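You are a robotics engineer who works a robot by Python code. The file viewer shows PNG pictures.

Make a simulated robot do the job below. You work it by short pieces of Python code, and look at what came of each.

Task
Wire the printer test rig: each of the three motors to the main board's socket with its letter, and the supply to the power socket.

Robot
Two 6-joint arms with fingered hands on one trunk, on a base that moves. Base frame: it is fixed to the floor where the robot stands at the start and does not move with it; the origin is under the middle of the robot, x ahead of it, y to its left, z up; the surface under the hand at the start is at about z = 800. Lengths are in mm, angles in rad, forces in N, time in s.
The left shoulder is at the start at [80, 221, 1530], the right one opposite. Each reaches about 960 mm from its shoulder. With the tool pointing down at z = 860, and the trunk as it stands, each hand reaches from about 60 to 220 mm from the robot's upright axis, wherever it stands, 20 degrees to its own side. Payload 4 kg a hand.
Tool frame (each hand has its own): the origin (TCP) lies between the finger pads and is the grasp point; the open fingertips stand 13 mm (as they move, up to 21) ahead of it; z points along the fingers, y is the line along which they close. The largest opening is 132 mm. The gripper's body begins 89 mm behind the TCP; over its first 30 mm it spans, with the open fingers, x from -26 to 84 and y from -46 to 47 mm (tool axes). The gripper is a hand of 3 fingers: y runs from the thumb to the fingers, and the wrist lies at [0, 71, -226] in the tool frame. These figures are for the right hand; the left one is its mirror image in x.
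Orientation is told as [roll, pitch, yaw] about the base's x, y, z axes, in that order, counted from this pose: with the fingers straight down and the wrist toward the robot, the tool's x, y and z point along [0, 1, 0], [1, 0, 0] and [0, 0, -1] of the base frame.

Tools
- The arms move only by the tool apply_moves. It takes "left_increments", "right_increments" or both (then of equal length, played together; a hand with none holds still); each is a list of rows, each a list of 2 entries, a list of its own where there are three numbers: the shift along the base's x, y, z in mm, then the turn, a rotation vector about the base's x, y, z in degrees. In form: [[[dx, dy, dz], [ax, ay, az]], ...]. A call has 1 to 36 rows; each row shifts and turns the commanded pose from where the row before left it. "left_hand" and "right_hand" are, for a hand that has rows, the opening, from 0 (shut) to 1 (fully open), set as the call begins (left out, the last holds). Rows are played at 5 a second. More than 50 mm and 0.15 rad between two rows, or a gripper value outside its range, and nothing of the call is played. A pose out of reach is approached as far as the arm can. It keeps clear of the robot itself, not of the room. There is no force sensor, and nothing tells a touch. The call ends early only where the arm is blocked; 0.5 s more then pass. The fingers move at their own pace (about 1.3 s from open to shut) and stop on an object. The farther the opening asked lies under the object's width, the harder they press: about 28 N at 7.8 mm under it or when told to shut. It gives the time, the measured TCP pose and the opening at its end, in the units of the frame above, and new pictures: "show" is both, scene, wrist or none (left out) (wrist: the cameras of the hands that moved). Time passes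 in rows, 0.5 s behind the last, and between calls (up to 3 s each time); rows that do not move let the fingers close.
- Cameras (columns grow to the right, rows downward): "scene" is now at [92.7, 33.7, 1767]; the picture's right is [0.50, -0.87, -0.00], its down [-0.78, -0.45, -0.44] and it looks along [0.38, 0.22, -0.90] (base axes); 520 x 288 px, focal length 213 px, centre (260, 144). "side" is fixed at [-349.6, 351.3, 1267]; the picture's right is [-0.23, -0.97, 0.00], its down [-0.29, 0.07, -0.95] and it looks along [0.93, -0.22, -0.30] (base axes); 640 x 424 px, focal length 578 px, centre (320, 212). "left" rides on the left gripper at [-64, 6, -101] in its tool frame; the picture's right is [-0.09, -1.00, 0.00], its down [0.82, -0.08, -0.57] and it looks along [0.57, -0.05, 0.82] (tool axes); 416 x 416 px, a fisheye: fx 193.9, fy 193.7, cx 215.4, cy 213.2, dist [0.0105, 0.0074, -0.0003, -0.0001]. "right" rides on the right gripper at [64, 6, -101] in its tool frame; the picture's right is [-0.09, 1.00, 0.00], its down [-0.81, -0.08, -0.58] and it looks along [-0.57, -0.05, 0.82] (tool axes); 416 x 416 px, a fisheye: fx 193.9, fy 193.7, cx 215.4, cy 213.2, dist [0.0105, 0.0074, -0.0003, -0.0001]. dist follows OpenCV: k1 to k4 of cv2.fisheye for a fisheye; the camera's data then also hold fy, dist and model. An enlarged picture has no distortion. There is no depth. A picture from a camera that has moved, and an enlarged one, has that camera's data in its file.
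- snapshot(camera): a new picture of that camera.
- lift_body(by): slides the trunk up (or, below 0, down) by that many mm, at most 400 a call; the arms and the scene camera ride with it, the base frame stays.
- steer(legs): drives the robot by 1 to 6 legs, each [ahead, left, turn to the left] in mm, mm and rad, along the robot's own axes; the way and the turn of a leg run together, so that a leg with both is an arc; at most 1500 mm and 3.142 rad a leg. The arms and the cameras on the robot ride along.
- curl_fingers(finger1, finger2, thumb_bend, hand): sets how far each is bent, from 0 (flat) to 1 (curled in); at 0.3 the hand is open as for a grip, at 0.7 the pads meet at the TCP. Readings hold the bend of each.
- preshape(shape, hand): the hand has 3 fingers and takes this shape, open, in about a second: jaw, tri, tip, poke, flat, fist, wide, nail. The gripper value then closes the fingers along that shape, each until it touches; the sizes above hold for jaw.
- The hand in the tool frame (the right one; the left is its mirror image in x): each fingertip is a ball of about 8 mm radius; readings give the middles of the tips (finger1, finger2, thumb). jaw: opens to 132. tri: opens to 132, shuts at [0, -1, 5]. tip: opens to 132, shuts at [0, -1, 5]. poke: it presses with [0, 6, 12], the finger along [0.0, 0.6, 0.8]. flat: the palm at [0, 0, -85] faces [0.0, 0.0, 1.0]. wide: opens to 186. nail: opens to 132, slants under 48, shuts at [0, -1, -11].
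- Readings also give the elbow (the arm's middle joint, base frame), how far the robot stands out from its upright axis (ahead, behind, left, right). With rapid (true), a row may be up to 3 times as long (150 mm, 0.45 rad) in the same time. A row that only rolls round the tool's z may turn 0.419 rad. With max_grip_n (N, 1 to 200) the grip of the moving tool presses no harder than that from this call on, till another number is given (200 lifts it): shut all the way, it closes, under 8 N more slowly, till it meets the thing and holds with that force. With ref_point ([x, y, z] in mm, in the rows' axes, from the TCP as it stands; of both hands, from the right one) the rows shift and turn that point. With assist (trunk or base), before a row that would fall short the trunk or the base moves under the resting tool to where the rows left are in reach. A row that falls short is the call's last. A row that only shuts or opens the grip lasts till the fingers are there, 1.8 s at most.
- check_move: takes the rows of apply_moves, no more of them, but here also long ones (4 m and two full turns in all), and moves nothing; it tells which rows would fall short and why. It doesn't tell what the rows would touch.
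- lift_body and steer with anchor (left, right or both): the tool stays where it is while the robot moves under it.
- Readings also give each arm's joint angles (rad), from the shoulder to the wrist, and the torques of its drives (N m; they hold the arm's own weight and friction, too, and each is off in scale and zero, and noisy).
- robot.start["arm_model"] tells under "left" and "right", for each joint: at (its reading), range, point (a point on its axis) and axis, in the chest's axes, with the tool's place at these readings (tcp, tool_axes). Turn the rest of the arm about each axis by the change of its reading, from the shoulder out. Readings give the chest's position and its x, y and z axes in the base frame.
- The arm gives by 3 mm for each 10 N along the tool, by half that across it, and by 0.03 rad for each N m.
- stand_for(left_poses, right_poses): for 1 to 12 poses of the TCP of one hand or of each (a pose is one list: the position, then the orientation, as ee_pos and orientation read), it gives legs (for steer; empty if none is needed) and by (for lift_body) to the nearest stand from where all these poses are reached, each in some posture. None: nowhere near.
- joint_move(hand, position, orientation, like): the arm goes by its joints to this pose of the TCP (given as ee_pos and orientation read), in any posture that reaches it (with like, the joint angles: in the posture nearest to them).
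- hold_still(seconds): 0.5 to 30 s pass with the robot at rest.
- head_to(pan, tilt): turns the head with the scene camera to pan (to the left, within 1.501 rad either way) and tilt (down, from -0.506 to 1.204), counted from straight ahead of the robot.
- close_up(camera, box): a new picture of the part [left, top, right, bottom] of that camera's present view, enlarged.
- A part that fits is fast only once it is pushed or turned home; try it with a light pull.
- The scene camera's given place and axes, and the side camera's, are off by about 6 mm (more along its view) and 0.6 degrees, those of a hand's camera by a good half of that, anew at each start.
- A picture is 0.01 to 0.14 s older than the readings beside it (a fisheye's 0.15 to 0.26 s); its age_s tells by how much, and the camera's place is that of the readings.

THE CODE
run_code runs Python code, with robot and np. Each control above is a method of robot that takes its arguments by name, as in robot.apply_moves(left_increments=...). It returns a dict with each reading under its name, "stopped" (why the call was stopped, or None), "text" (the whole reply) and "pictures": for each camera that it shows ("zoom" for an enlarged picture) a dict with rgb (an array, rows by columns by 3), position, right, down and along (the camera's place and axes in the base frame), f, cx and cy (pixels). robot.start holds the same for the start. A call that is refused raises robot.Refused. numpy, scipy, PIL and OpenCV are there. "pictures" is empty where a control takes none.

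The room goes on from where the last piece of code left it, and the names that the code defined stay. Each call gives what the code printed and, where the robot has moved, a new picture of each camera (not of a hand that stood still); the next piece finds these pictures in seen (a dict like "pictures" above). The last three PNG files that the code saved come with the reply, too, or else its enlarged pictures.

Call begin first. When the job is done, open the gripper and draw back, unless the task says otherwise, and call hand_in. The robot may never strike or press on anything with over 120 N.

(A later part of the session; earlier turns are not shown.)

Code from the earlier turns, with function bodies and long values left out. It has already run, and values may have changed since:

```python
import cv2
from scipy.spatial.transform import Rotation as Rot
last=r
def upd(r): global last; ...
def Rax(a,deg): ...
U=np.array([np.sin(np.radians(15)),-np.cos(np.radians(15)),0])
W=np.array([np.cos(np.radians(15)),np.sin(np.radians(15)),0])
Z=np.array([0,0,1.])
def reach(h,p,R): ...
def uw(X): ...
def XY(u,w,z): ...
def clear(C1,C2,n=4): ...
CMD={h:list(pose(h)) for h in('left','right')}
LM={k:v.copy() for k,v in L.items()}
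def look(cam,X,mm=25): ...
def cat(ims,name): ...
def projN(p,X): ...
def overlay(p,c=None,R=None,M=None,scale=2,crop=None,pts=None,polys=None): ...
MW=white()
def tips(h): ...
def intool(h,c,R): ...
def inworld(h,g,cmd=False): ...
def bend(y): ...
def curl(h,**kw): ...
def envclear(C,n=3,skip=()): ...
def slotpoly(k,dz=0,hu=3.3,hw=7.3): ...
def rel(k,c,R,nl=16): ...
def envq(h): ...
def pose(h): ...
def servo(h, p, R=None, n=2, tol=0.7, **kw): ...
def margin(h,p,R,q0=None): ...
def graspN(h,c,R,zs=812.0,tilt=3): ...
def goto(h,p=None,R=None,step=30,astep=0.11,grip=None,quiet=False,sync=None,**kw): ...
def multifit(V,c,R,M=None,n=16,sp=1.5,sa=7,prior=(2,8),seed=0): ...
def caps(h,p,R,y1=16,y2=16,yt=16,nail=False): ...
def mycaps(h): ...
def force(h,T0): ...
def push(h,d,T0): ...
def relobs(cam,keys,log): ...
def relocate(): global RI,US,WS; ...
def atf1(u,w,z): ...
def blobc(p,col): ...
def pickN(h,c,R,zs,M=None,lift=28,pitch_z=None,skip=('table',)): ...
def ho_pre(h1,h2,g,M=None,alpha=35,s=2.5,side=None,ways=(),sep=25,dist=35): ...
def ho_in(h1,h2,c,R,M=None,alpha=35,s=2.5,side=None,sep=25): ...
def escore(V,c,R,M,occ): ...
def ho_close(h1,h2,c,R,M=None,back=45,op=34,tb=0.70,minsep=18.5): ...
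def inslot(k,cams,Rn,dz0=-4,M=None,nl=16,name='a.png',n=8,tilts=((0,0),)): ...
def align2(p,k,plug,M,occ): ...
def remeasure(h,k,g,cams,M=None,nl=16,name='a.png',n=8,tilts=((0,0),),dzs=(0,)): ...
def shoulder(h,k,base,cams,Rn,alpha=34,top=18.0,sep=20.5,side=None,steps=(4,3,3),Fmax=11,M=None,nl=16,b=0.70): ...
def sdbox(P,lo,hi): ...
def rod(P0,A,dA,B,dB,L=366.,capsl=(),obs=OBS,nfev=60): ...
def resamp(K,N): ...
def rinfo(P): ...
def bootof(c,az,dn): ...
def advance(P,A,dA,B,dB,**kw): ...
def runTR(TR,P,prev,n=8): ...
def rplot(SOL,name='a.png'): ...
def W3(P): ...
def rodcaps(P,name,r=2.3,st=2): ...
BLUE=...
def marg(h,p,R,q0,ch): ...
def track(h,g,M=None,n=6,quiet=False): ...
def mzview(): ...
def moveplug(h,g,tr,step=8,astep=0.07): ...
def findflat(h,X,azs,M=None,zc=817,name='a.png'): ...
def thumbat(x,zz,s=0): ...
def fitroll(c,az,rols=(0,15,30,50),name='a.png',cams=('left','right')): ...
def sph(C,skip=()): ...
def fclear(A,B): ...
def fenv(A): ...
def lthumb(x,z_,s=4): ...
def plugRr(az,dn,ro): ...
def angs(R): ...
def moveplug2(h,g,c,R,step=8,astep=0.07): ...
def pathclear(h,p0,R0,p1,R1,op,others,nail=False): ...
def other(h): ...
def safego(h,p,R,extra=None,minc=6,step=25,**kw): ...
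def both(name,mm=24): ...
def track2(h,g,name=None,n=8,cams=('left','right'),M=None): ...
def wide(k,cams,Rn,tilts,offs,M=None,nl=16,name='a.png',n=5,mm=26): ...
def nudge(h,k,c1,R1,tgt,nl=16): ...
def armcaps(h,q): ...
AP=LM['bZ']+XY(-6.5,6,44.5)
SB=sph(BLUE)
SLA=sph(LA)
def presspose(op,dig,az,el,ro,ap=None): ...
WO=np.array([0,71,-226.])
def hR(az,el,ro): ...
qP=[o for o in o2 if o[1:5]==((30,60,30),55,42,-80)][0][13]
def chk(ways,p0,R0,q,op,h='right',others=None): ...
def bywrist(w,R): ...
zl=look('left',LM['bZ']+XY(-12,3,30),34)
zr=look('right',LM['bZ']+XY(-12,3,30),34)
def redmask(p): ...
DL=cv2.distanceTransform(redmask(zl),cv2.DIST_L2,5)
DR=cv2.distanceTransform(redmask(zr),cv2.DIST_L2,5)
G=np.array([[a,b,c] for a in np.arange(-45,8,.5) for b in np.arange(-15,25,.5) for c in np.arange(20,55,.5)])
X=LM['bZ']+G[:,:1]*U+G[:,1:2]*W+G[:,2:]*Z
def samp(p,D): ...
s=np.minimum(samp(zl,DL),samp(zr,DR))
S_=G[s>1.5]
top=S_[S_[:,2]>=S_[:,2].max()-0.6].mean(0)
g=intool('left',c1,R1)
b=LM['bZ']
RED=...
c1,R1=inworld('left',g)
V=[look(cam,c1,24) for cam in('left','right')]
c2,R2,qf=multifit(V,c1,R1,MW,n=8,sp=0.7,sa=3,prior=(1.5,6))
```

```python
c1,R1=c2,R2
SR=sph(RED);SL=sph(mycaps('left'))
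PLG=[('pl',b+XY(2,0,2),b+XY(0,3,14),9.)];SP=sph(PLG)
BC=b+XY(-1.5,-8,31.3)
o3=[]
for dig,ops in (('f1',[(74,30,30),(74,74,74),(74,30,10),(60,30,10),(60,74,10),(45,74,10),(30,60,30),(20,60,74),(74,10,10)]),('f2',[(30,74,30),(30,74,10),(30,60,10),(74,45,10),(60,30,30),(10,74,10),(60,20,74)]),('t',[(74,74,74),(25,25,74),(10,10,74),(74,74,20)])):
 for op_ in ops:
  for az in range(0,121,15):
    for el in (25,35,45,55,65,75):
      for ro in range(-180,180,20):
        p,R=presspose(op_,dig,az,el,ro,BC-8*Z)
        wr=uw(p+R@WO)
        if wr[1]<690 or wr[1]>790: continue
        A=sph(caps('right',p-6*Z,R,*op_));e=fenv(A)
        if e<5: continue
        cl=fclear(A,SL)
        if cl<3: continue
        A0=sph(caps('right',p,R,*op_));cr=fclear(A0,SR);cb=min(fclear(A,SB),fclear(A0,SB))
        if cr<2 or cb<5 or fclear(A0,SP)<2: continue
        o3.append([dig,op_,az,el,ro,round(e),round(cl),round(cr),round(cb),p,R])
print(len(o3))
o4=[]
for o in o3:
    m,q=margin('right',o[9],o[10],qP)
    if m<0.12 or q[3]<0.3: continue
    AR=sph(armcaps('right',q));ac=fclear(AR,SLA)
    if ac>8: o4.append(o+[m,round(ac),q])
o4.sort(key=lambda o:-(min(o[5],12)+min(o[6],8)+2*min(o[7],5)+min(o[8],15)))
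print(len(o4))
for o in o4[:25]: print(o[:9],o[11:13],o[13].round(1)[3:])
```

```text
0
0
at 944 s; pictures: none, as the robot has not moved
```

```python
o3=[];cnt=np.zeros(5)
for dig,ops in (('f1',[(74,30,30),(74,74,74),(74,30,10),(60,30,10),(60,74,10),(45,74,10),(30,60,30),(20,60,74),(74,10,10)]),('f2',[(30,74,30),(30,74,10),(30,60,10),(74,45,10),(60,30,30),(10,74,10),(60,20,74)]),('t',[(74,74,74),(25,25,74),(10,10,74),(74,74,20)])):
 for op_ in ops:
  for az in range(-15,136,15):
    for el in (15,25,35,45,55,65,75,85):
      for ro in range(-180,180,20):
        p,R=presspose(op_,dig,az,el,ro,BC-8*Z)
        wr=uw(p+R@WO)
        if wr[1]<660 or wr[1]>790: continue
        A=sph(caps('right',p-5*Z,R,*op_));e=fenv(A);cnt[0]+=1
        if e<4: continue
        cl=fclear(A,SL);cnt[1]+=1
        if cl<0: continue
        A0=sph(caps('right',p,R,*op_));cr=fclear(A0,SR);cb=min(fclear(A,SB),fclear(A0,SB));cnt[2]+=1
        if cr<-0.5 or cb<2 or fclear(A0,SP)<0: continue
        o3.append([dig,op_,az,el,ro,round(e),round(cl,1),round(cr,1),round(cb),p,R])
print(len(o3),cnt)
o4=[]
for o in o3:
    m,q=margin('right',o[9],o[10],qP)
    if m<0.1 or q[3]<0.25: continue
    AR=sph(armcaps('right',q));ac=fclear(AR,SLA)
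    if ac>5: o4.append(o+[m,round(ac),q])
o4.sort(key=lambda o:-(min(o[5],12)+min(o[6],8)+2*min(o[7],5)+min(o[8],15)))
print(len(o4))
for o in o4[:25]: print(o[:5],[float(x) for x in o[5:9]],o[11:13],o[13].round(1)[3:])
```

```text
370 [15158.  9487.  3313.     0.     0.]
8
['f1', (45, 74, 10), 60, 55, -80] [8.0, 1.5, 2.2, 21.0] [0.58, 6] [ 0.9 -0.1 -1.4 -2.3]
['f1', (45, 74, 10), 75, 55, -80] [8.0, 1.5, 1.3, 26.0] [0.46, 8] [ 0.8 -0.1 -1.4 -2.5]
['f1', (45, 74, 10), 75, 55, -60] [9.0, 1.5, 0.3, 19.0] [0.53, 16] [ 0.8 -0.3 -1.5 -2.2]
['f2', (60, 30, 30), 105, 45, -60] [7.0, 1.5, 0.7, 16.0] [0.34, 39] [ 0.5 -0.3 -1.4 -2.7]
['f1', (45, 74, 10), 90, 55, -80] [8.0, 1.5, 0.0, 17.0] [0.26, 7] [ 0.8 -0.1 -1.3 -2.7]
['f2', (60, 30, 30), 105, 45, -40] [8.0, 1.5, -0.3, 13.0] [0.35, 57] [ 0.4 -0.5 -1.5 -2.3]
['f1', (30, 60, 30), 75, 55, -60] [7.0, 1.5, 2.2, 8.0] [0.47, 6] [ 0.8 -0.3 -1.5 -2.2]
['f1', (30, 60, 30), 90, 55, -40] [11.0, 1.5, 0.9, 5.0] [0.43, 17] [ 0.7 -0.5 -1.6 -2.1]
at 944 s; pictures: none, as the robot has not moved
```

```python
o5=[]
for op_ in [(45,74,6),(40,74,6),(35,74,6),(50,74,6),(40,74,15)]:
  for az in (55,62,69,76,83):
    for el in (46,49,52,55):
      for ro in (-85,-75,-65,-55):
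        p,R=presspose(op_,'f1',az,el,ro,BC-8*Z)
        C=caps('right',p-5*Z,R,*op_);A=sph(C);e=fenv(A)
        if e<5: continue
        cl=fclear(sph(C,skip=('f12',)),SL)
        C0=caps('right',p,R,*op_);A0=sph(C0);cr=fclear(A0,SR);cb=min(fclear(A,SB),fclear(A0,SB))
        if cr<0.5 or cb<8 or cl<3: continue
        m,q=margin('right',p,R,qP);ac=fclear(sph(armcaps('right',q)),SLA)
        o5.append([op_,az,el,ro,round(e),round(float(cl),1),round(float(cr),1),round(cb),m,round(ac),p,R,q])
o5.sort(key=lambda o:-(min(o[4],10)+min(o[5],8)+2*min(o[6],3)+min(o[7],15)/2+min(o[9],25)/3))
for o in o5[:12]: print(o[:10],o[12].round(1)[3:])
```

```text
[(35, 74, 6), 83, 49, -85, 6, 5.8, 1.8, 26, 0.25, 24] [ 0.7 -0.  -1.4 -2.7]
[(35, 74, 6), 76, 49, -85, 6, 5.4, 2.2, 31, 0.35, 22] [ 0.7 -0.  -1.4 -2.7]
[(40, 74, 6), 69, 49, -85, 7, 3.4, 1.9, 38, 0.44, 25] [ 0.7 -0.  -1.4 -2.6]
[(40, 74, 6), 83, 52, -75, 9, 5.3, 0.7, 26, 0.43, 19] [ 0.7 -0.2 -1.4 -2.6]
[(35, 74, 6), 76, 52, -75, 7, 6.5, 2.1, 26, 0.52, 13] [ 0.8 -0.2 -1.4 -2.5]
[(35, 74, 6), 83, 52, -75, 7, 6.9, 1.9, 21, 0.43, 13] [ 0.8 -0.2 -1.4 -2.6]
[(35, 74, 6), 83, 52, -85, 8, 6.6, 2.2, 20, 0.26, 9] [ 0.8 -0.1 -1.4 -2.7]
[(40, 74, 6), 76, 52, -85, 9, 4.6, 1.8, 28, 0.36, 14] [ 0.8 -0.1 -1.4 -2.6]
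[(35, 74, 6), 69, 49, -85, 6, 5.1, 2.2, 34, 0.44, 19] [ 0.8 -0.  -1.4 -2.6]
[(40, 74, 6), 69, 52, -85, 9, 4.3, 2.2, 30, 0.45, 12] [ 0.8 -0.1 -1.4 -2.5]
[(35, 74, 6), 76, 52, -85, 8, 6.3, 2.2, 24, 0.36, 9] [ 0.8 -0.1 -1.4 -2.6]
[(35, 74, 6), 83, 49, -75, 5, 6.1, 1.1, 28, 0.42, 31] [ 0.6 -0.2 -1.4 -2.6]
at 944 s; pictures: none, as the robot has not moved
```

```python
op=(38,74,6);pP,RP=presspose(op,'f1',76,51,-80,BC-8*Z)
pr,Rr=pose('right');hd=Rax(Z,76)@U
ways=[(pP+45*hd+32*Z,RP),(pP+28*Z,RP),(pP+7*Z,RP)]
chk(ways,pr,Rr,np.array(last['right_joint angles']),op,others=[mycaps('left'),BLUE,RED])
print(clear(caps('right',pr,Rr,*op),BLUE+RED+mycaps('left'),3),envclear(caps('right',pr,Rr,*op)))
print([reach('right',*w_)[0] for w_ in ways])
```

```text
[-186.  701.  875.] (43.3, [19.6, 28.6, 23.0]) 0.41 [-0.1  0.8  0.   0.5 -0.1 -1.3 -2.6] 73 75
[-197.  657.  871.] (24.9, [-0.9, 26.3, 10.8]) 0.41 [-0.2  0.6  0.   0.9 -0.1 -1.5 -2.6] 11 31
[-197.  657.  850.] (10.5, [-1.6, 28.5, 4.6]) 0.43 [-0.2  0.6  0.   0.8 -0.1 -1.4 -2.6] 17 28
[(19.1, 'f12', 'f21'), (20.1, 'f12', 'f22'), (22.8, 'f12', 'r2')] [(46.9, 't2', 'base'), (49.3, 't1', 'base'), (50.3, 't0', 'base')]
[True, True, True]
at 944 s; pictures: scene, side
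```

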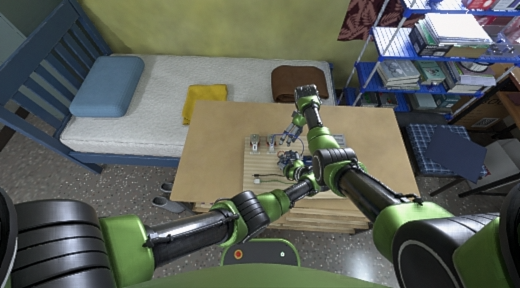

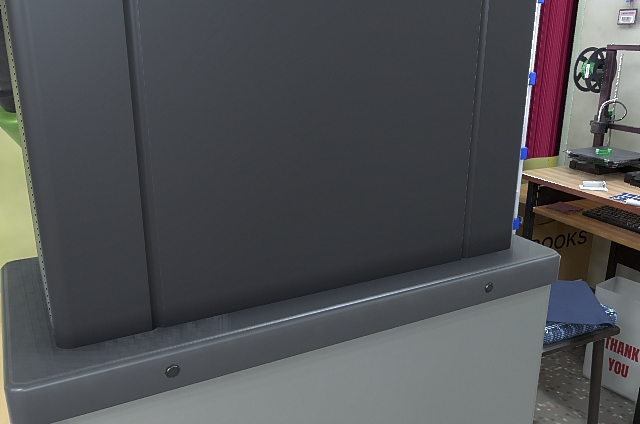

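```python
for dz in (28,21,14,7,0,-5):
    for yt in (6,16,26):
        C=caps('right',pP+dz*Z,RP,38,74,yt);print(dz,yt,clear(C,mycaps('left'),2),envclear(C,1))
```

```text
28 6 [(-0.9, 't2', 'f22'), (11.9, 't2', 'f21')] [(24.9, 't2', 'socks')]
28 16 [(4.6, 't2', 'f22'), (17.0, 't2', 'f21')] [(24.5, 't2', 'socks')]
28 26 [(12.7, 't2', 'f22'), (17.8, 'f12', 'f21')] [(26.8, 't2', 'socks')]
21 6 [(-2.3, 't2', 'f22'), (14.2, 't2', 'f21')] [(19.2, 't2', 'socks')]
21 16 [(5.8, 't2', 'f22'), (14.7, 'f12', 'f21')] [(20.3, 't2', 'socks')]
21 26 [(14.7, 'f12', 'f21'), (14.9, 't2', 'f22')] [(24.2, 't2', 'socks')]
14 6 [(-0.2, 't2', 'f22'), (12.0, 'f12', 'f22')] [(14.1, 't2', 'socks')]
14 16 [(8.9, 't2', 'f22'), (12.0, 'f12', 'f22')] [(17.3, 't2', 'socks')]
14 26 [(12.0, 'f12', 'f22'), (12.4, 'f12', 'f21')] [(17.8, 't2', 'base')]
7 6 [(4.2, 't2', 'f22'), (9.2, 'f12', 'f22')] [(10.5, 't2', 'socks')]
7 16 [(9.2, 'f12', 'f22'), (10.5, 'f12', 't1')] [(16.0, 't2', 'socks')]
7 26 [(9.2, 'f12', 'f22'), (10.5, 'f12', 't1')] [(10.8, 't2', 'base')]
0 6 [(5.2, 'f12', 't1'), (5.3, 'f12', 't2')] [(9.0, 't2', 'socks')]
0 16 [(5.2, 'f12', 't1'), (5.3, 'f12', 't2')] [(10.0, 't2', 'base')]
0 26 [(5.2, 'f12', 't1'), (5.3, 'f12', 't2')] [(3.8, 't2', 'base')]
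-5 6 [(1.3, 'f12', 't2'), (2.1, 'f12', 't1')] [(7.4, 't2', 'pcb')]
-5 16 [(1.3, 'f12', 't2'), (2.1, 'f12', 't1')] [(5.0, 't2', 'base')]
-5 26 [(1.3, 'f12', 't2'), (2.1, 'f12', 't1')] [(-1.2, 't2', 'base')]
at 944 s; pictures: none, as the robot has not moved
```

```python
curl('right',finger1=bend(38),finger2=bend(74),thumb_bend=bend(14))
t1=np.array(last['right_fingertips'][0]);pP=BC-RP@t1
safego('right',pP+45*hd+32*Z,RP,step=15)
safego('right',pP+30*Z,RP,step=10,minc=2)
print(uw(tips('right')[0]-b).round(1),uw(pose('left')[0]).round(1),last['left_fingertips'])
V=[look(cam,b+XY(-2,0,32),32) for cam in('left','right')]
cat([overlay(v,scale=1.5,pts=[BC]+list(tips('right'))) for v in V],'a.png')
```

```text
right tips [[12.3, 38.9, 4.4], [-11.7, 71.8, 5.5], [-0.1, -16.2, 4.1]] [0.51, 0.31, 0.66]
  clear 40.8 [19.5, 29.0]
  clear 25.5 [5.1, 26.2]
[-1.3 -9.  59.8] [-190.9  634.4  849.9] [[-12.1, -1.3, -3.0], [12.1, 4.1, 1.6], [-0.3, -17.5, 6.1]]
at 949 s; pictures: scene, right, side, a.png
```

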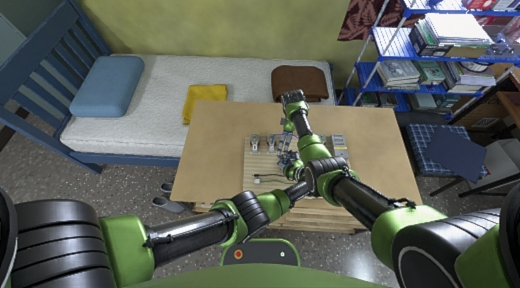

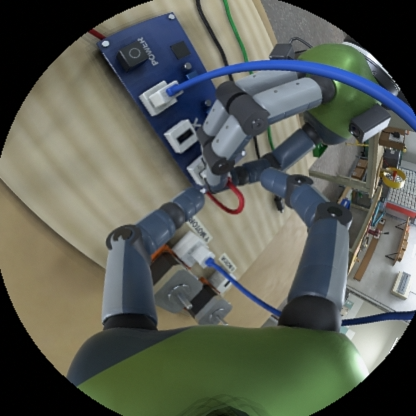

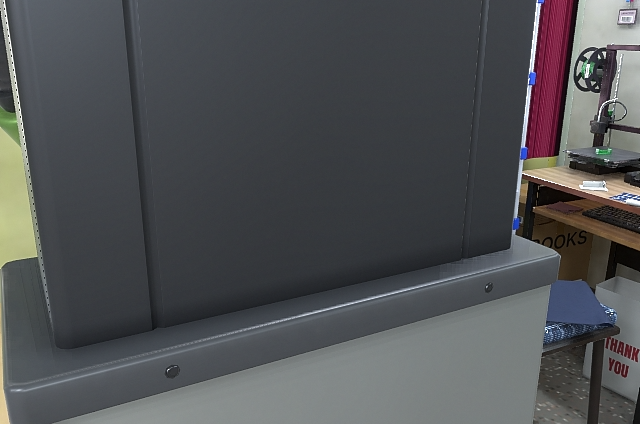

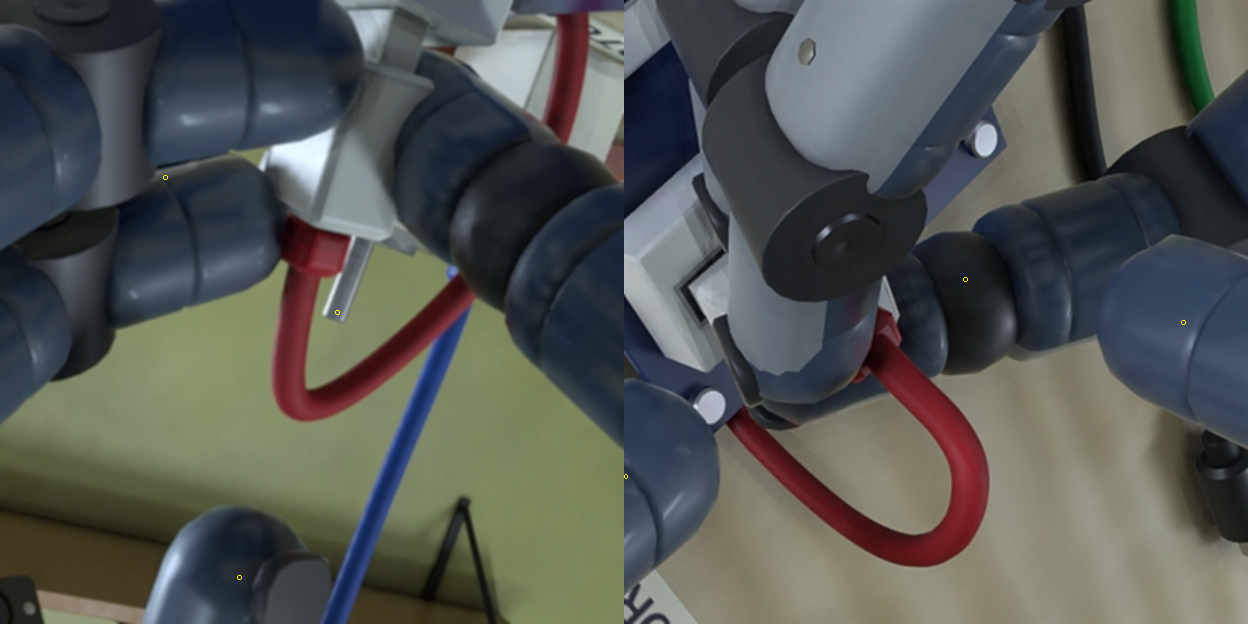

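```python
servo('right',pP+5*Z,RP,step=5)
def st2(name='a.png',mm=24):
    print('Rtip',uw(tips('right')[0]-b).round(1),last['right_fingertips'][0],'L',uw(pose('left')[0]).round(1),last['left_fingertips'])
    V=[look(cam,b+XY(0,0,17),mm) for cam in('left','right')]
    cat([overlay(v,scale=1.5,pts=[BC,tips('right')[0]]) for v in V],name);return V
V=st2()
```

```text
right servo at [-197.1  655.8  847.2] err [-0.4 -1.6  0.3] q [-0.17  0.57  0.    0.82 -0.11 -1.42 -2.57]
Rtip [-1.8 -9.6 36.5] [12.3, 38.9, 4.4] L [-190.9  634.4  849.9] [[-12.1, -1.3, -3.0], [12.1, 4.1, 1.6], [-0.3, -17.5, 6.1]]
at 953 s; pictures: scene, right, side, a.png
```

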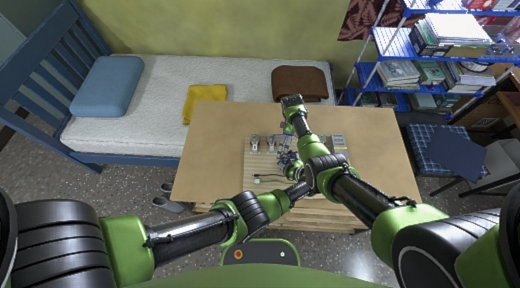

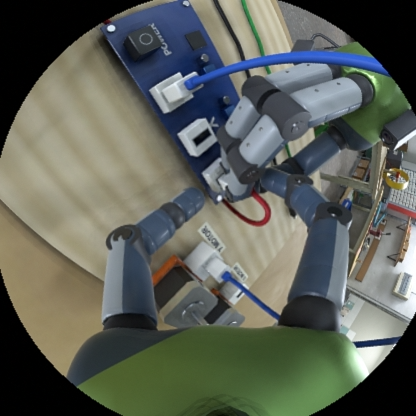

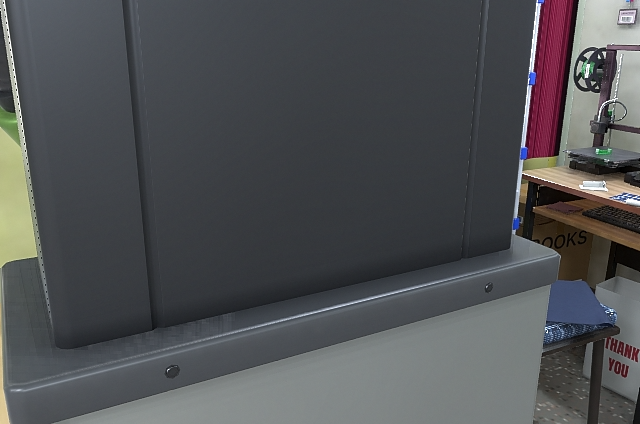

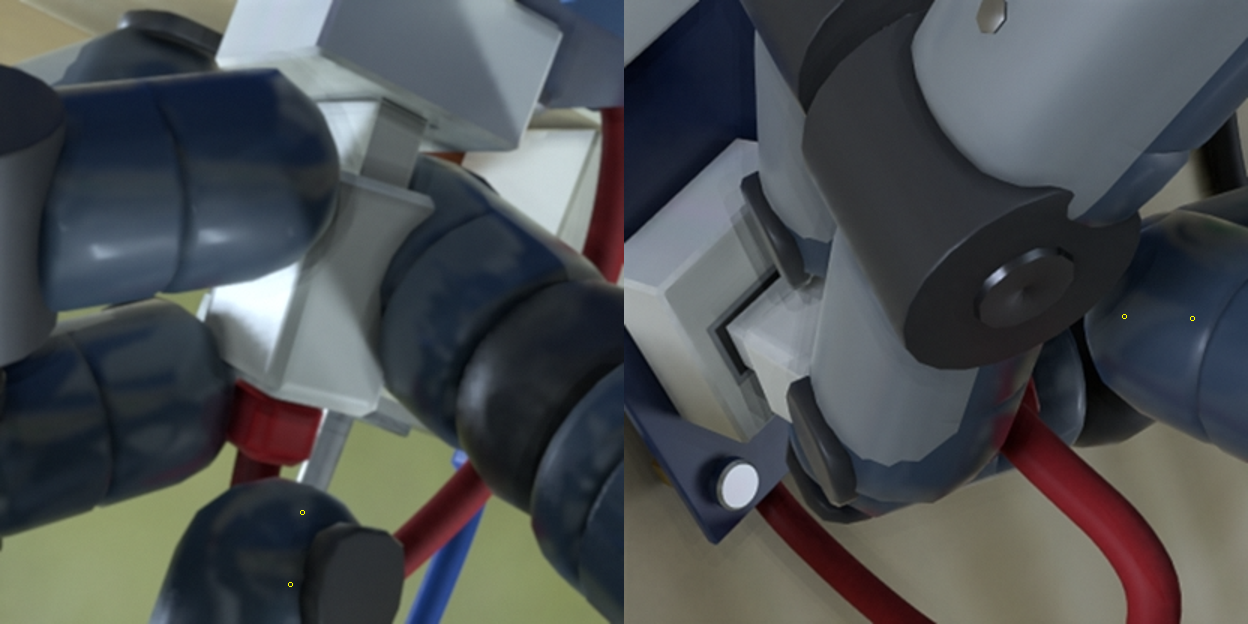

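```python
goto('right',CMD['right'][0]+XY(-0.3,1.6,-2),step=2,quiet=True,sync=False)
TR0=envq('right');print(uw(tips('right')[0]-b).round(1))
for i in range(3):
    push('right',2,TR0);print(uw(tips('right')[0]-b).round(1))
    if force('right',TR0)>6: break
V=st2()
```

```text
[-1.2 -7.3 33.7]
  push 2 z 842.8 lag [-1.8 -0.1 -0.6] F 0.1 [12.3, 38.9, 4.4] [-0.1, -16.2, 4.1]
[-2.5 -7.8 32.1]
  push 2 z 842.1 lag [-0.6 -0.2  0.7] F 0.5 [12.3, 38.9, 4.4] [-0.1, -16.2, 4.1]
[-1.2 -7.9 31.4]
  push 2 z 840.1 lag [-0.4  0.3  0.7] F 1.1 [11.9, 39.7, 5.1] [-0.1, -16.2, 4.1]
[-1.7 -8.2 29.3]
Rtip [-1.7 -8.2 29.3] [11.9, 39.7, 5.1] L [-191.   634.4  849.9] [[-12.1, -1.3, -3.0], [12.1, 4.1, 1.6], [-0.3, -17.5, 6.1]]
at 958 s; pictures: scene, right, side, a.png
```

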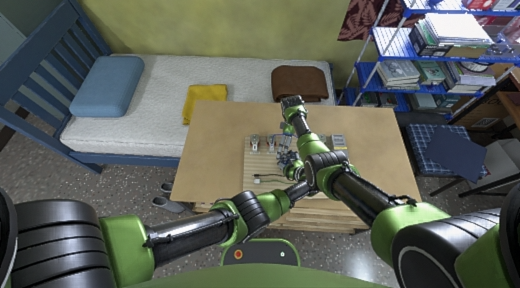

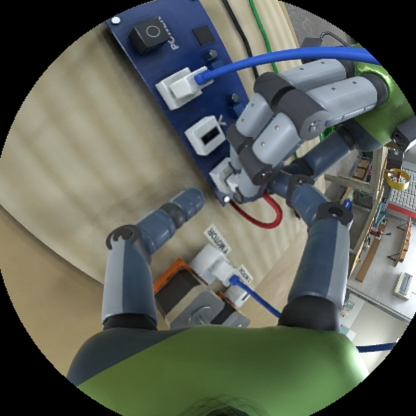

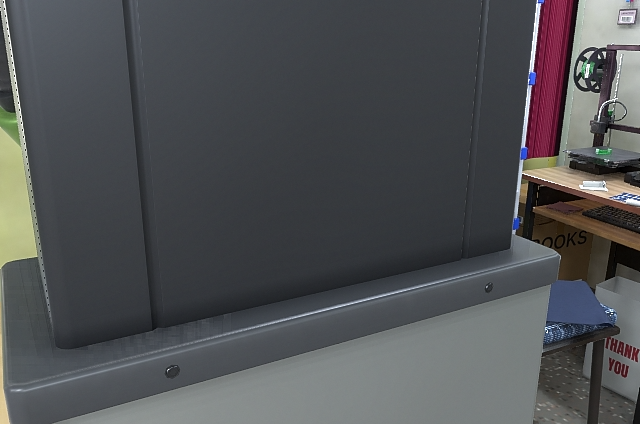

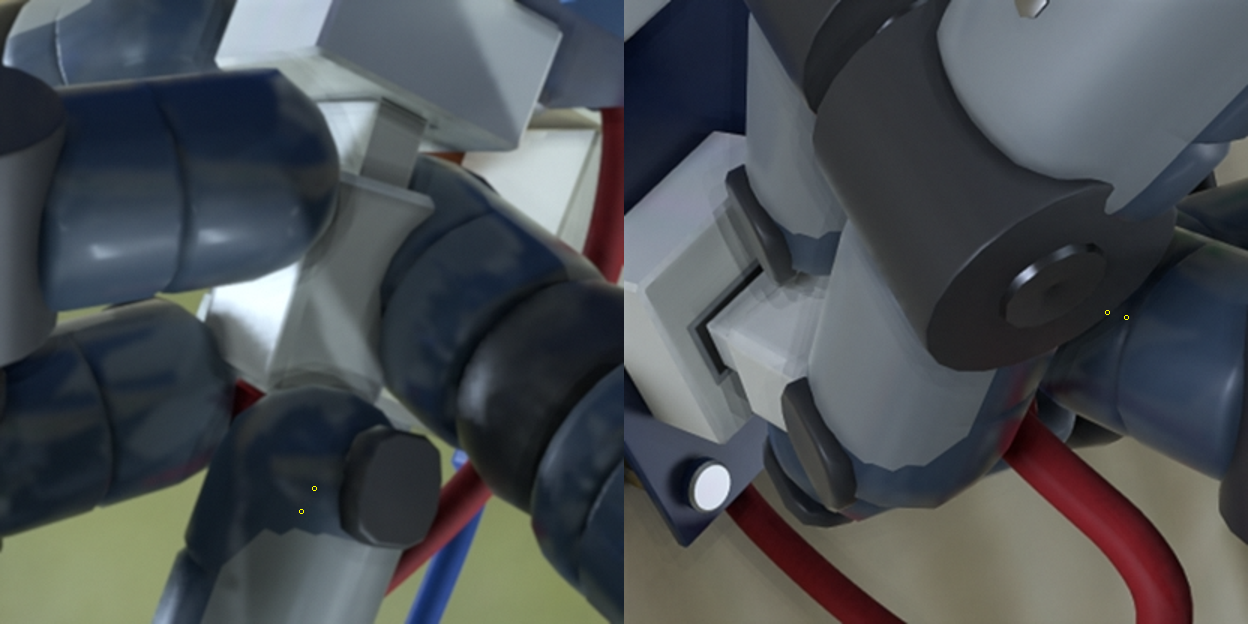

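```python
for i in range(3):
    push('right',2,TR0);print(uw(tips('right')[0]-b).round(1))
    if force('right',TR0)>11: break
V=st2()
```

```text
push 2 z 837.8 lag [-0.7 -0.3  0.4] F -1.1 [11.5, 39.3, 4.9] [-0.1, -16.2, 4.1]
[-2.2 -8.2 27. ]
  push 2 z 835.0 lag [-0.2  0.4 -0.5] F -1.4 [12.3, 41.7, 2.9] [-0.1, -16.2, 4.1]
[-1.6 -8.4 27.1]
  push 2 z 834.7 lag [-1.3  1.4  1.3] F 1.4 [11.4, 41.6, 5.0] [0.2, -16.4, 5.0]
[-3.7 -8.2 25.1]
Rtip [-3.7 -8.2 25.1] [11.4, 41.6, 5.0] L [-191.2  635.2  849.5] [[-12.1, -1.3, -3.0], [12.1, 4.1, 1.6], [-0.3, -17.5, 6.1]]
at 963 s; pictures: scene, right, side, a.png
```

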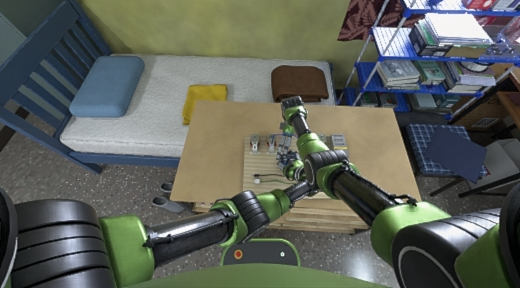

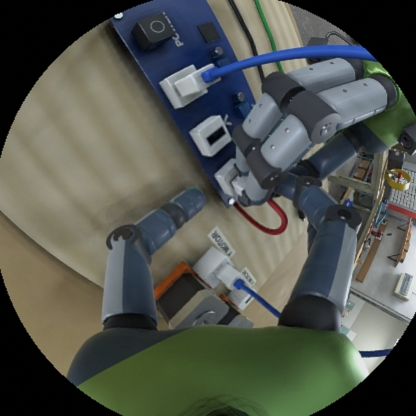

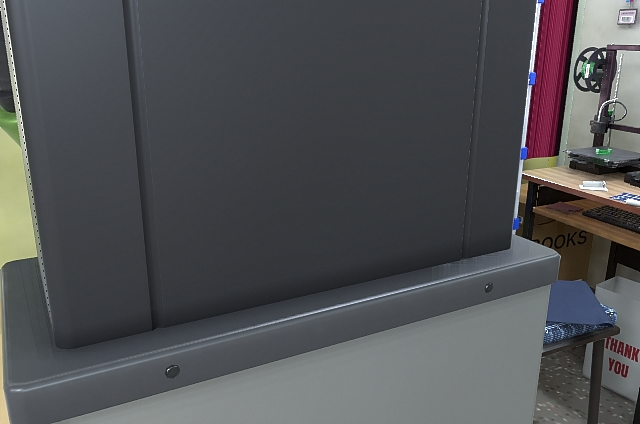

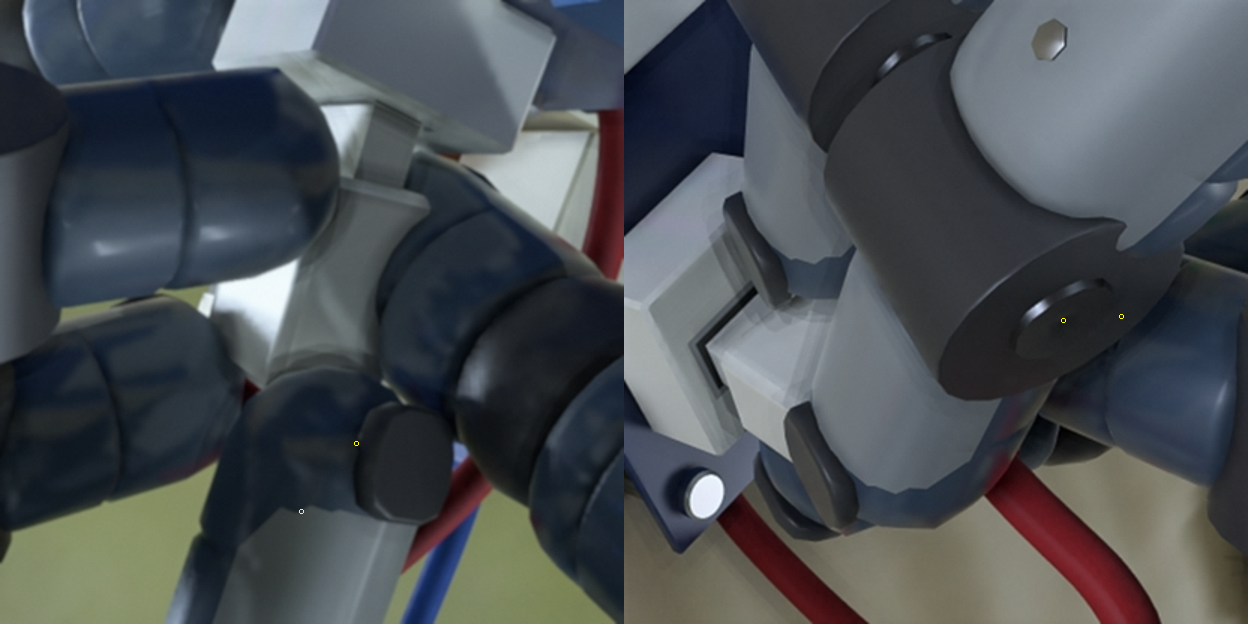

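```python
goto('right',CMD['right'][0]+XY(0,0,13),step=4,quiet=True,sync=False)
print(uw(tips('right')[0]-b).round(1),last['right_fingertips'][0])
t1=np.array(last['right_fingertips'][0])
servo('right',b+XY(-0.8,-4.6,36)-pose('right')[1]@t1,None,step=2)
V=st2('b.png')
TR0=envq('right')
for i in range(3):
    push('right',2,TR0);print(uw(tips('right')[0]-b).round(1))
V=st2()
```

```text
[-0.3 -8.1 34.4] [12.6, 38.9, 5.4]
right servo at [-195.3  663.2  848.6] err [0.9 1.6 1.1] q [-0.17  0.59  0.    0.78 -0.11 -1.4  -2.58]
Rtip [ 0.1 -3.  37.2] [12.6, 38.9, 5.4] L [-191.   635.1  849.6] [[-12.1, -1.3, -3.0], [12.1, 4.1, 1.6], [-0.3, -17.5, 6.1]]
  push 2 z 846.5 lag [-1.3  2.1 -0.5] F -0.1 [12.6, 38.9, 5.4] [-0.5, -16.1, 4.1]
[-0.8 -2.6 35. ]
  push 2 z 845.2 lag [-1.3  1.1  0.2] F -0.2 [11.9, 39.9, 4.8] [-0.5, -16.1, 4.1]
[-1.7 -3.7 34.7]
  push 2 z 842.7 lag [-1.8  0.6 -0.3] F -1.2 [12.5, 38.9, 6.1] [-0.5, -16.1, 4.1]
[-1.5 -4.5 30.7]
Rtip [-1.5 -4.5 30.7] [12.5, 38.9, 6.1] L [-191.1  635.1  849.6] [[-12.1, -1.3, -3.0], [12.1, 4.1, 1.6], [-0.3, -17.5, 6.1]]
at 972 s; pictures: scene, right, side, b.png, a.png
```

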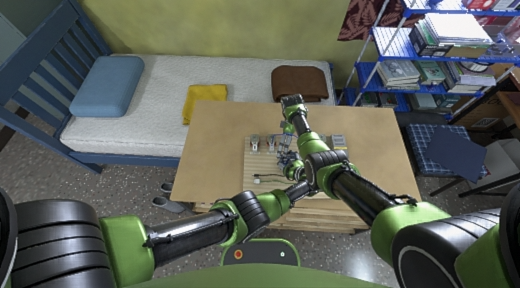

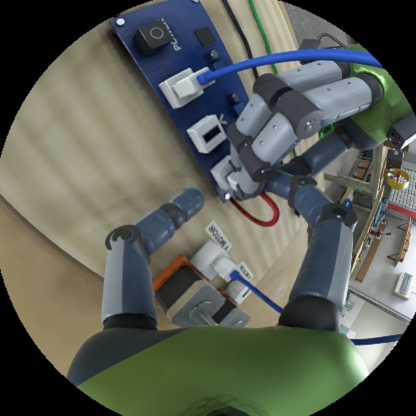

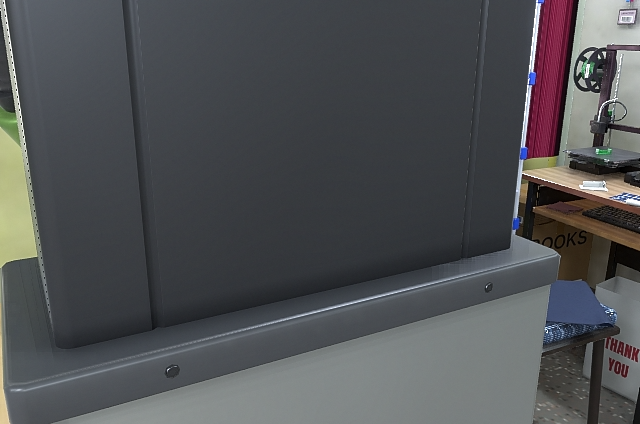

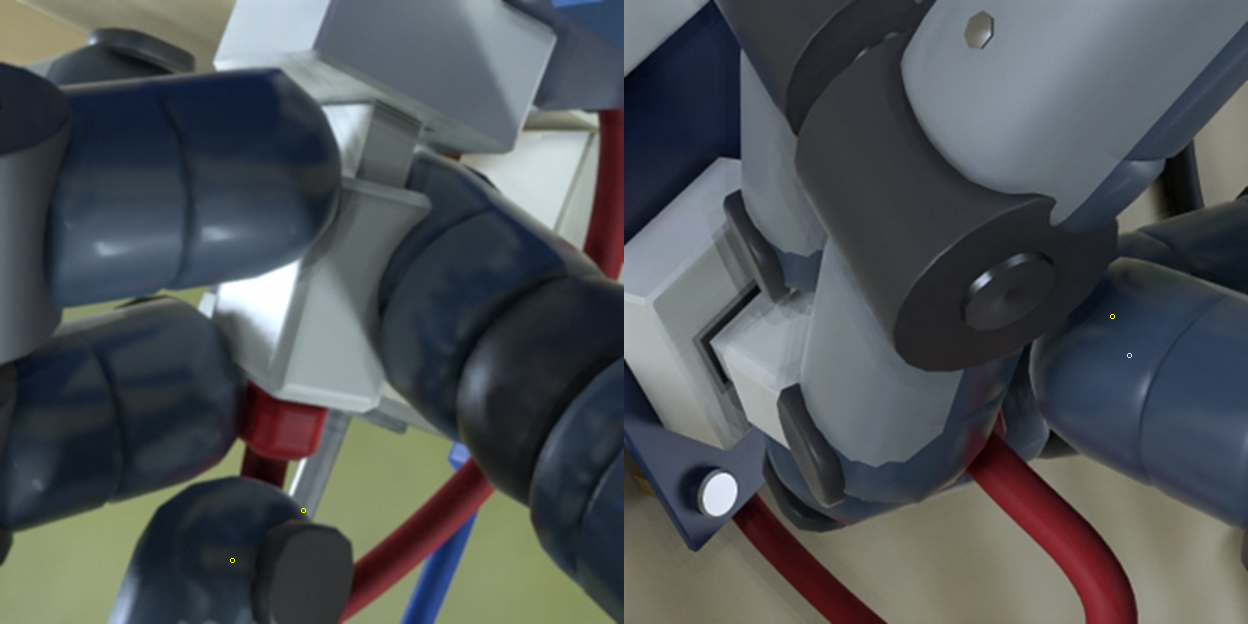

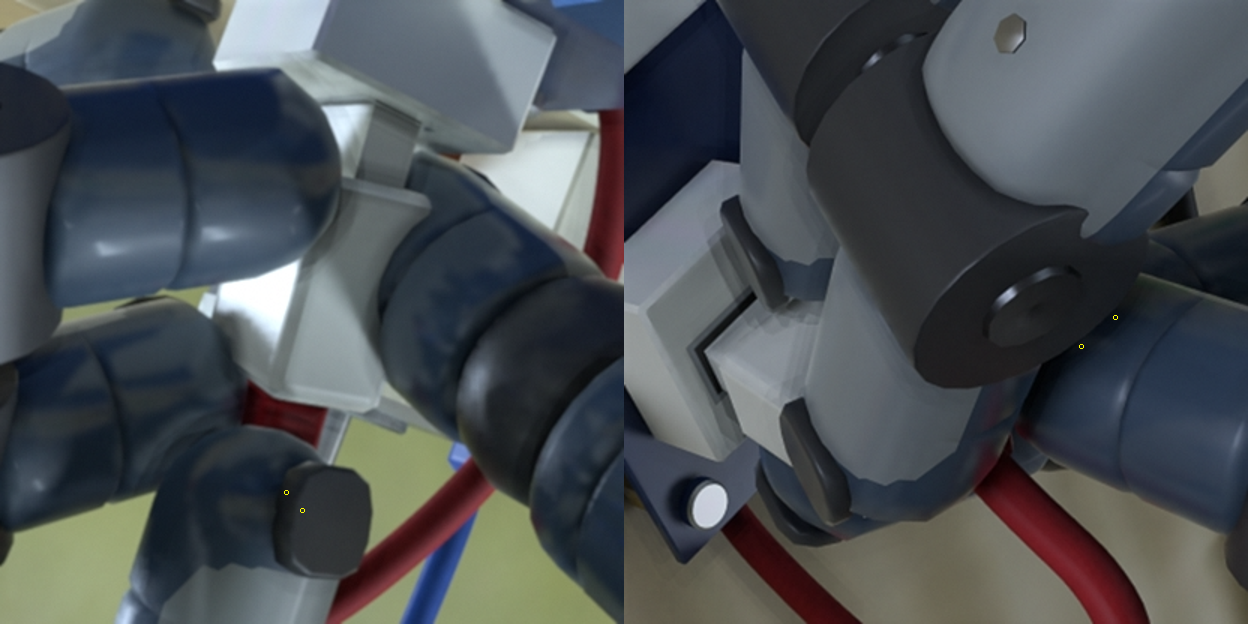

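```python
goto('right',CMD['right'][0]+XY(-2.8,-0.5,1.0),step=2,quiet=True,sync=False)
V=st2('b.png')
TR0=envq('right');TL0=envq('left')
for i in range(3):
    push('right',2,TR0);print(uw(tips('right')[0]-b).round(1),(envq('right')-TR0).round(2),(envq('left')-TL0).round(2))
V=st2()
```

```text
Rtip [-4.6 -5.6 32.9] [12.2, 40.3, 4.7] L [-191.   635.1  849.6] [[-12.1, -1.3, -3.0], [12.2, 3.0, -0.4], [-0.3, -17.5, 6.1]]
  push 2 z 842.2 lag [-1.4  0.2  0.2] F -0.6 [12.0, 38.5, 4.6] [-0.5, -16.1, 4.1]
[-4. -4. 31.] [-0.1   0.   -0.08  0.71 -0.12  0.1   0.05] [ 0.5   0.59 -0.45 -0.36 -0.06  0.02  0.02]
  push 2 z 839.4 lag [-1.4 -0.1 -0.7] F -1.9 [11.9, 39.8, 4.0] [-0.5, -16.1, 4.1]
[-4.5 -4.9 29.3] [ 0.14  0.93 -0.11  0.42 -0.04  0.18  0.  ] [-0.14  0.17 -0.81  0.26 -0.11 -0.08  0.  ]
  push 2 z 838.9 lag [-1.5  0.7  0.8] F 3.5 [12.0, 39.4, 7.9] [-0.5, -16.1, 4.1]
[-4.9 -6.1 25.8] [ 0.15 -1.63 -0.06 -0.97 -0.1   0.63  0.01] [-0.41  0.39 -1.03 -0.18 -0.2  -0.03  0.12]
Rtip [-4.9 -6.1 25.8] [12.0, 39.4, 7.9] L [-191.4  634.8  849.5] [[-12.1, -1.3, -3.0], [12.2, 3.0, -0.4], [-0.2, -17.8, 6.2]]
at 977 s; pictures: scene, right, side, b.png, a.png
```

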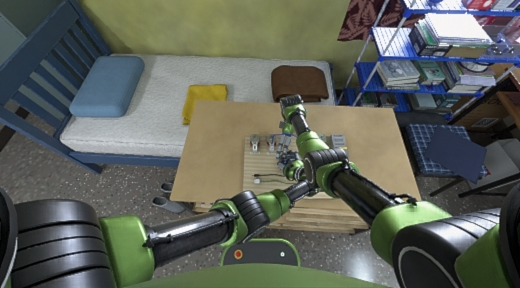

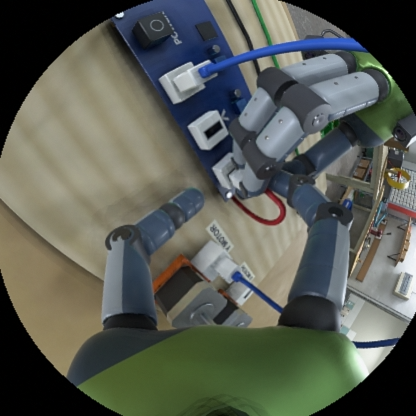

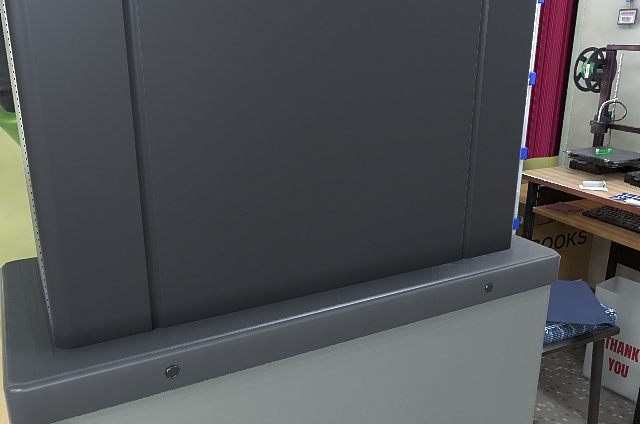

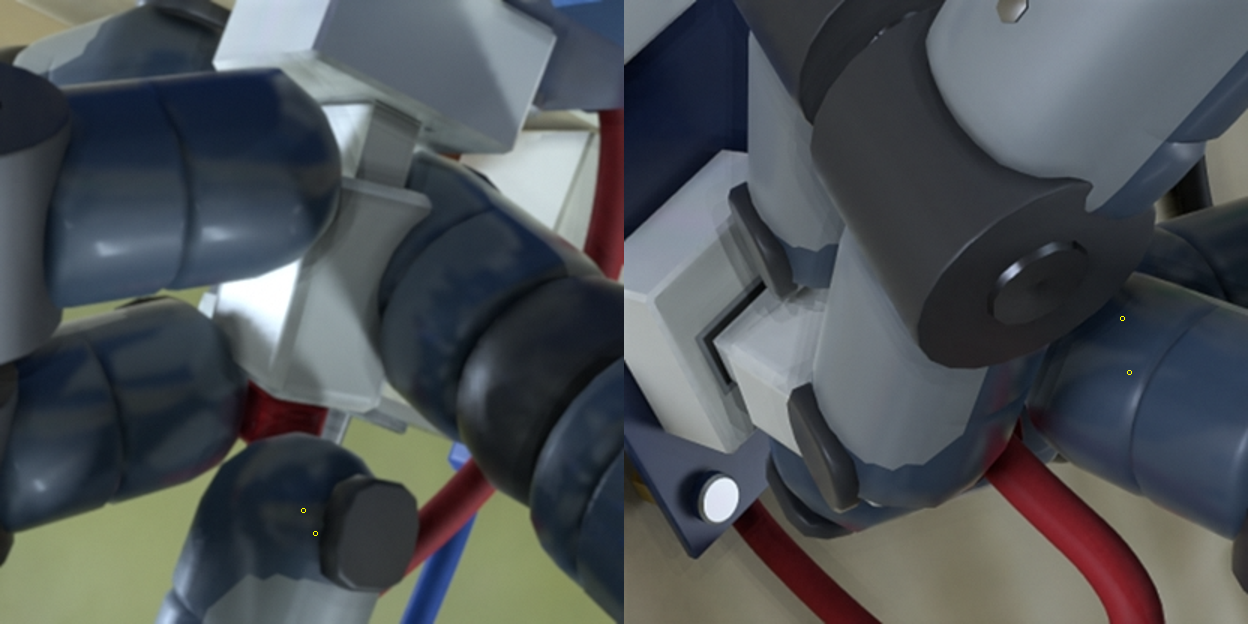

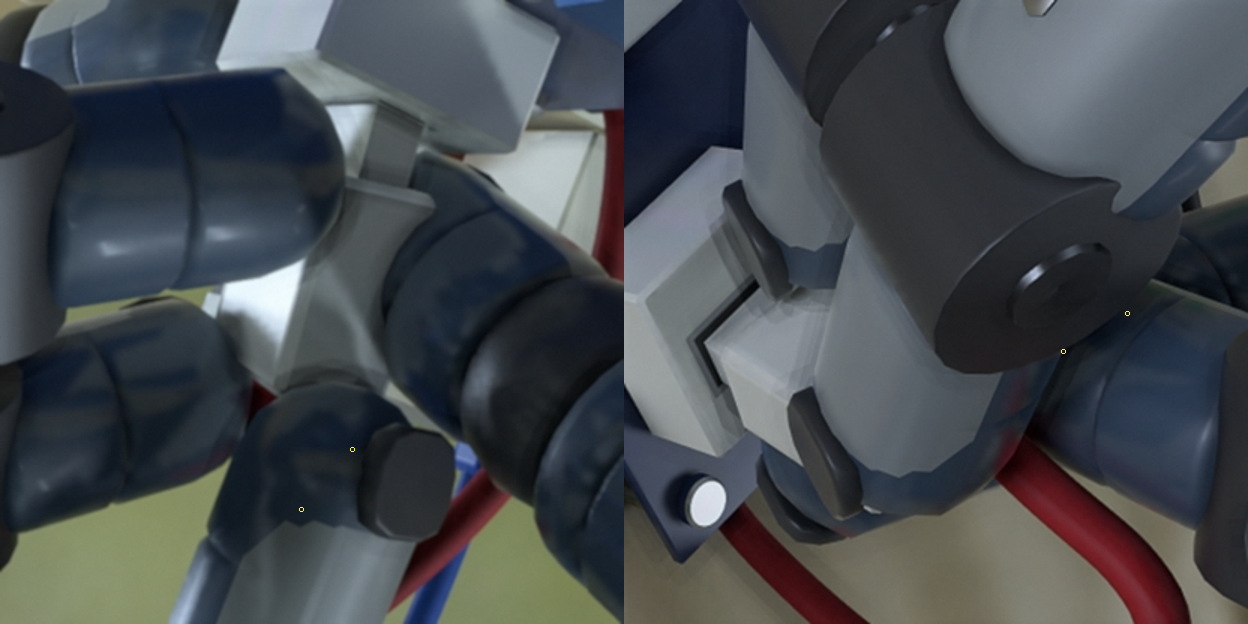

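```python
curl('right',thumb_bend=bend(7))
for i in range(2):
    goto('right',CMD['right'][0]+XY(0.4,0.2,0),quiet=True,sync=False,settle=False)
    push('right',2,TR0);print(uw(tips('right')[0]-b).round(1),(envq('right')-TR0).round(2),(envq('left')-TL0).round(2))
V=st2();print(envclear(mycaps('right')))
```

```text
right tips [[12.0, 39.4, 7.9], [-11.2, 74.2, 4.4], [0.2, -9.1, 3.2]] [0.5, 0.29, 0.71]
  push 2 z 838.0 lag [-0.5  0.7  2. ] F 6.2 [12.3, 42.3, 6.7] [0.2, -9.1, 3.2]
[-4.  -7.3 27.7] [ 0.36 -2.82 -0.38 -1.8  -0.14  0.76  0.03] [-0.09  0.66 -0.41  0.56 -0.39 -0.14  0.08]
  push 2 z 836.1 lag [-1.4  0.7  2. ] F 1.4 [12.6, 42.0, 5.1] [0.2, -9.1, 3.2]
[-3.9 -6.  26.9] [ 0.67 -0.86  0.13 -0.01 -0.73  1.74  0.16] [ 0.83  0.6  -0.53 -0.42 -0.38 -0.31  0.1 ]
Rtip [-3.9 -6.  26.9] [12.6, 42.0, 5.1] L [-191.1  634.8  849.4] [[-12.1, -1.3, -3.0], [12.3, 2.6, 0.3], [-0.2, -17.8, 6.2]]
[(7.3, 't2', 'base'), (9.7, 't1', 'base'), (10.5, 't0', 'base')]
at 984 s; pictures: scene, right, side, a.png
```

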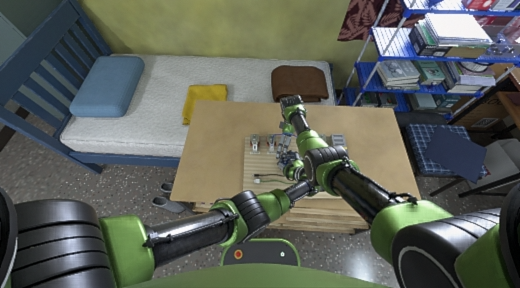

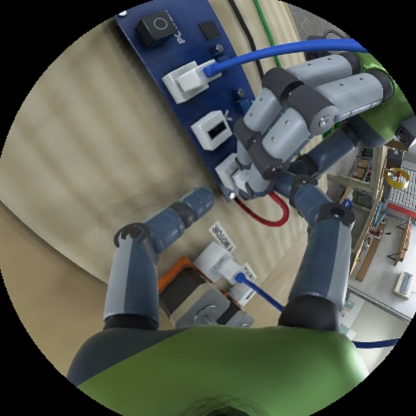

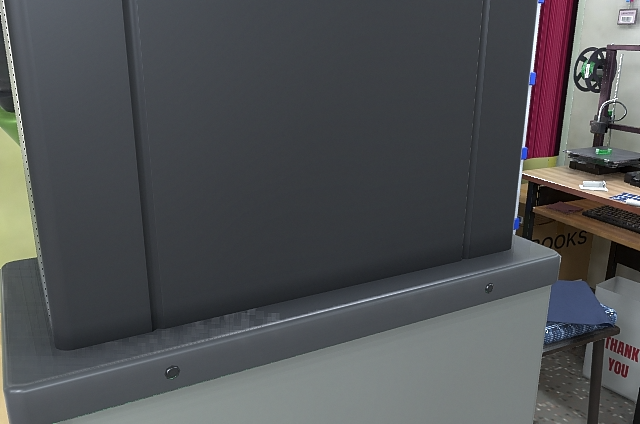

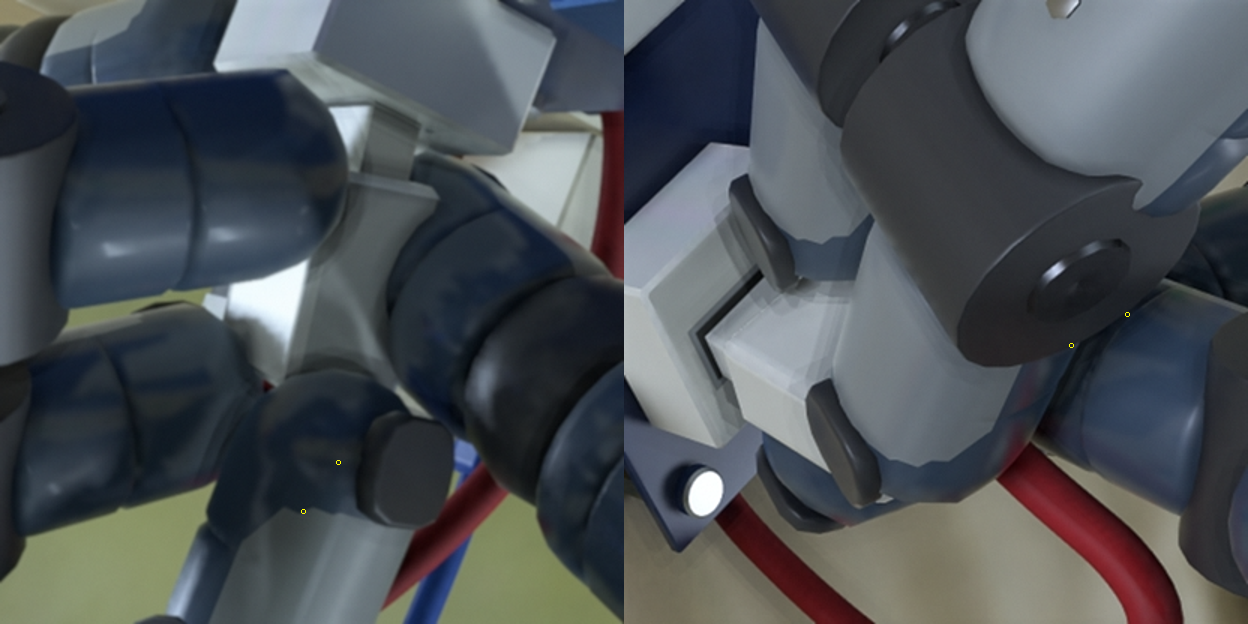

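```python
def both(dl=None,dr=None,Rl=None,Rr=None,n=2,**kw):
    z3=np.zeros(3);dl=z3 if dl is None else dl;dr=z3 if dr is None else dr
    al=z3 if Rl is None else np.degrees(Rot.from_matrix(Rl).as_rotvec());ar=z3 if Rr is None else np.degrees(Rot.from_matrix(Rr).as_rotvec())
    r=upd(robot.apply_moves(left_increments=[[(dl/n).tolist(),(al/n).tolist()]]*n,right_increments=[[(dr/n).tolist(),(ar/n).tolist()]]*n,**kw))
    CMD['left'][0]=CMD['left'][0]+dl;CMD['right'][0]=CMD['right'][0]+dr
    if Rl is not None: CMD['left'][1]=Rl@CMD['left'][1]
    if Rr is not None: CMD['right'][1]=Rr@CMD['right'][1]
    for l in r['text'].split('\n'):
        if 'short' in l or 'block' in l: print('!!',l)
    upd(robot.hold_still(seconds=0.5))
piv=b+XY(1,-0.5,-1)
dR=Rax(W,6);pl=pose('left')[0]
print(envclear(caps('left',piv+dR@(pl-piv),dR@pose('left')[1],0,3,17),3))
both(dl=(dR-np.eye(3))@(pl-piv),Rl=dR,dr=XY(3.2,0,-0.3),n=4)
V=st2();print((envq('right')-TR0).round(2),(envq('left')-TL0).round(2),uw(pose('right')[0]-CMD['right'][0]).round(1),uw(pose('left')[0]-CMD['left'][0]).round(1))
```

```text
[(-7.9, 'f12', 'socks'), (-0.6, 't2', 'socks'), (2.0, 'f11', 'socks')]
Rtip [-1.  -2.7 27.3] [11.2, 38.9, 4.5] L [-188.6  634.8  849.3] [[-12.1, -1.3, -3.0], [11.2, 4.7, 5.1], [-0.2, -17.8, 6.2]]
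[ 0.75 -3.34  0.12 -0.95 -0.71  1.84  0.14] [-0.43  1.81 -0.2  -1.58  0.09 -0.02 -0.18] [-1.5  0.8  4.2] [0.5 0.9 3. ]
at 986 s; pictures: scene, right, left, side, a.png
```

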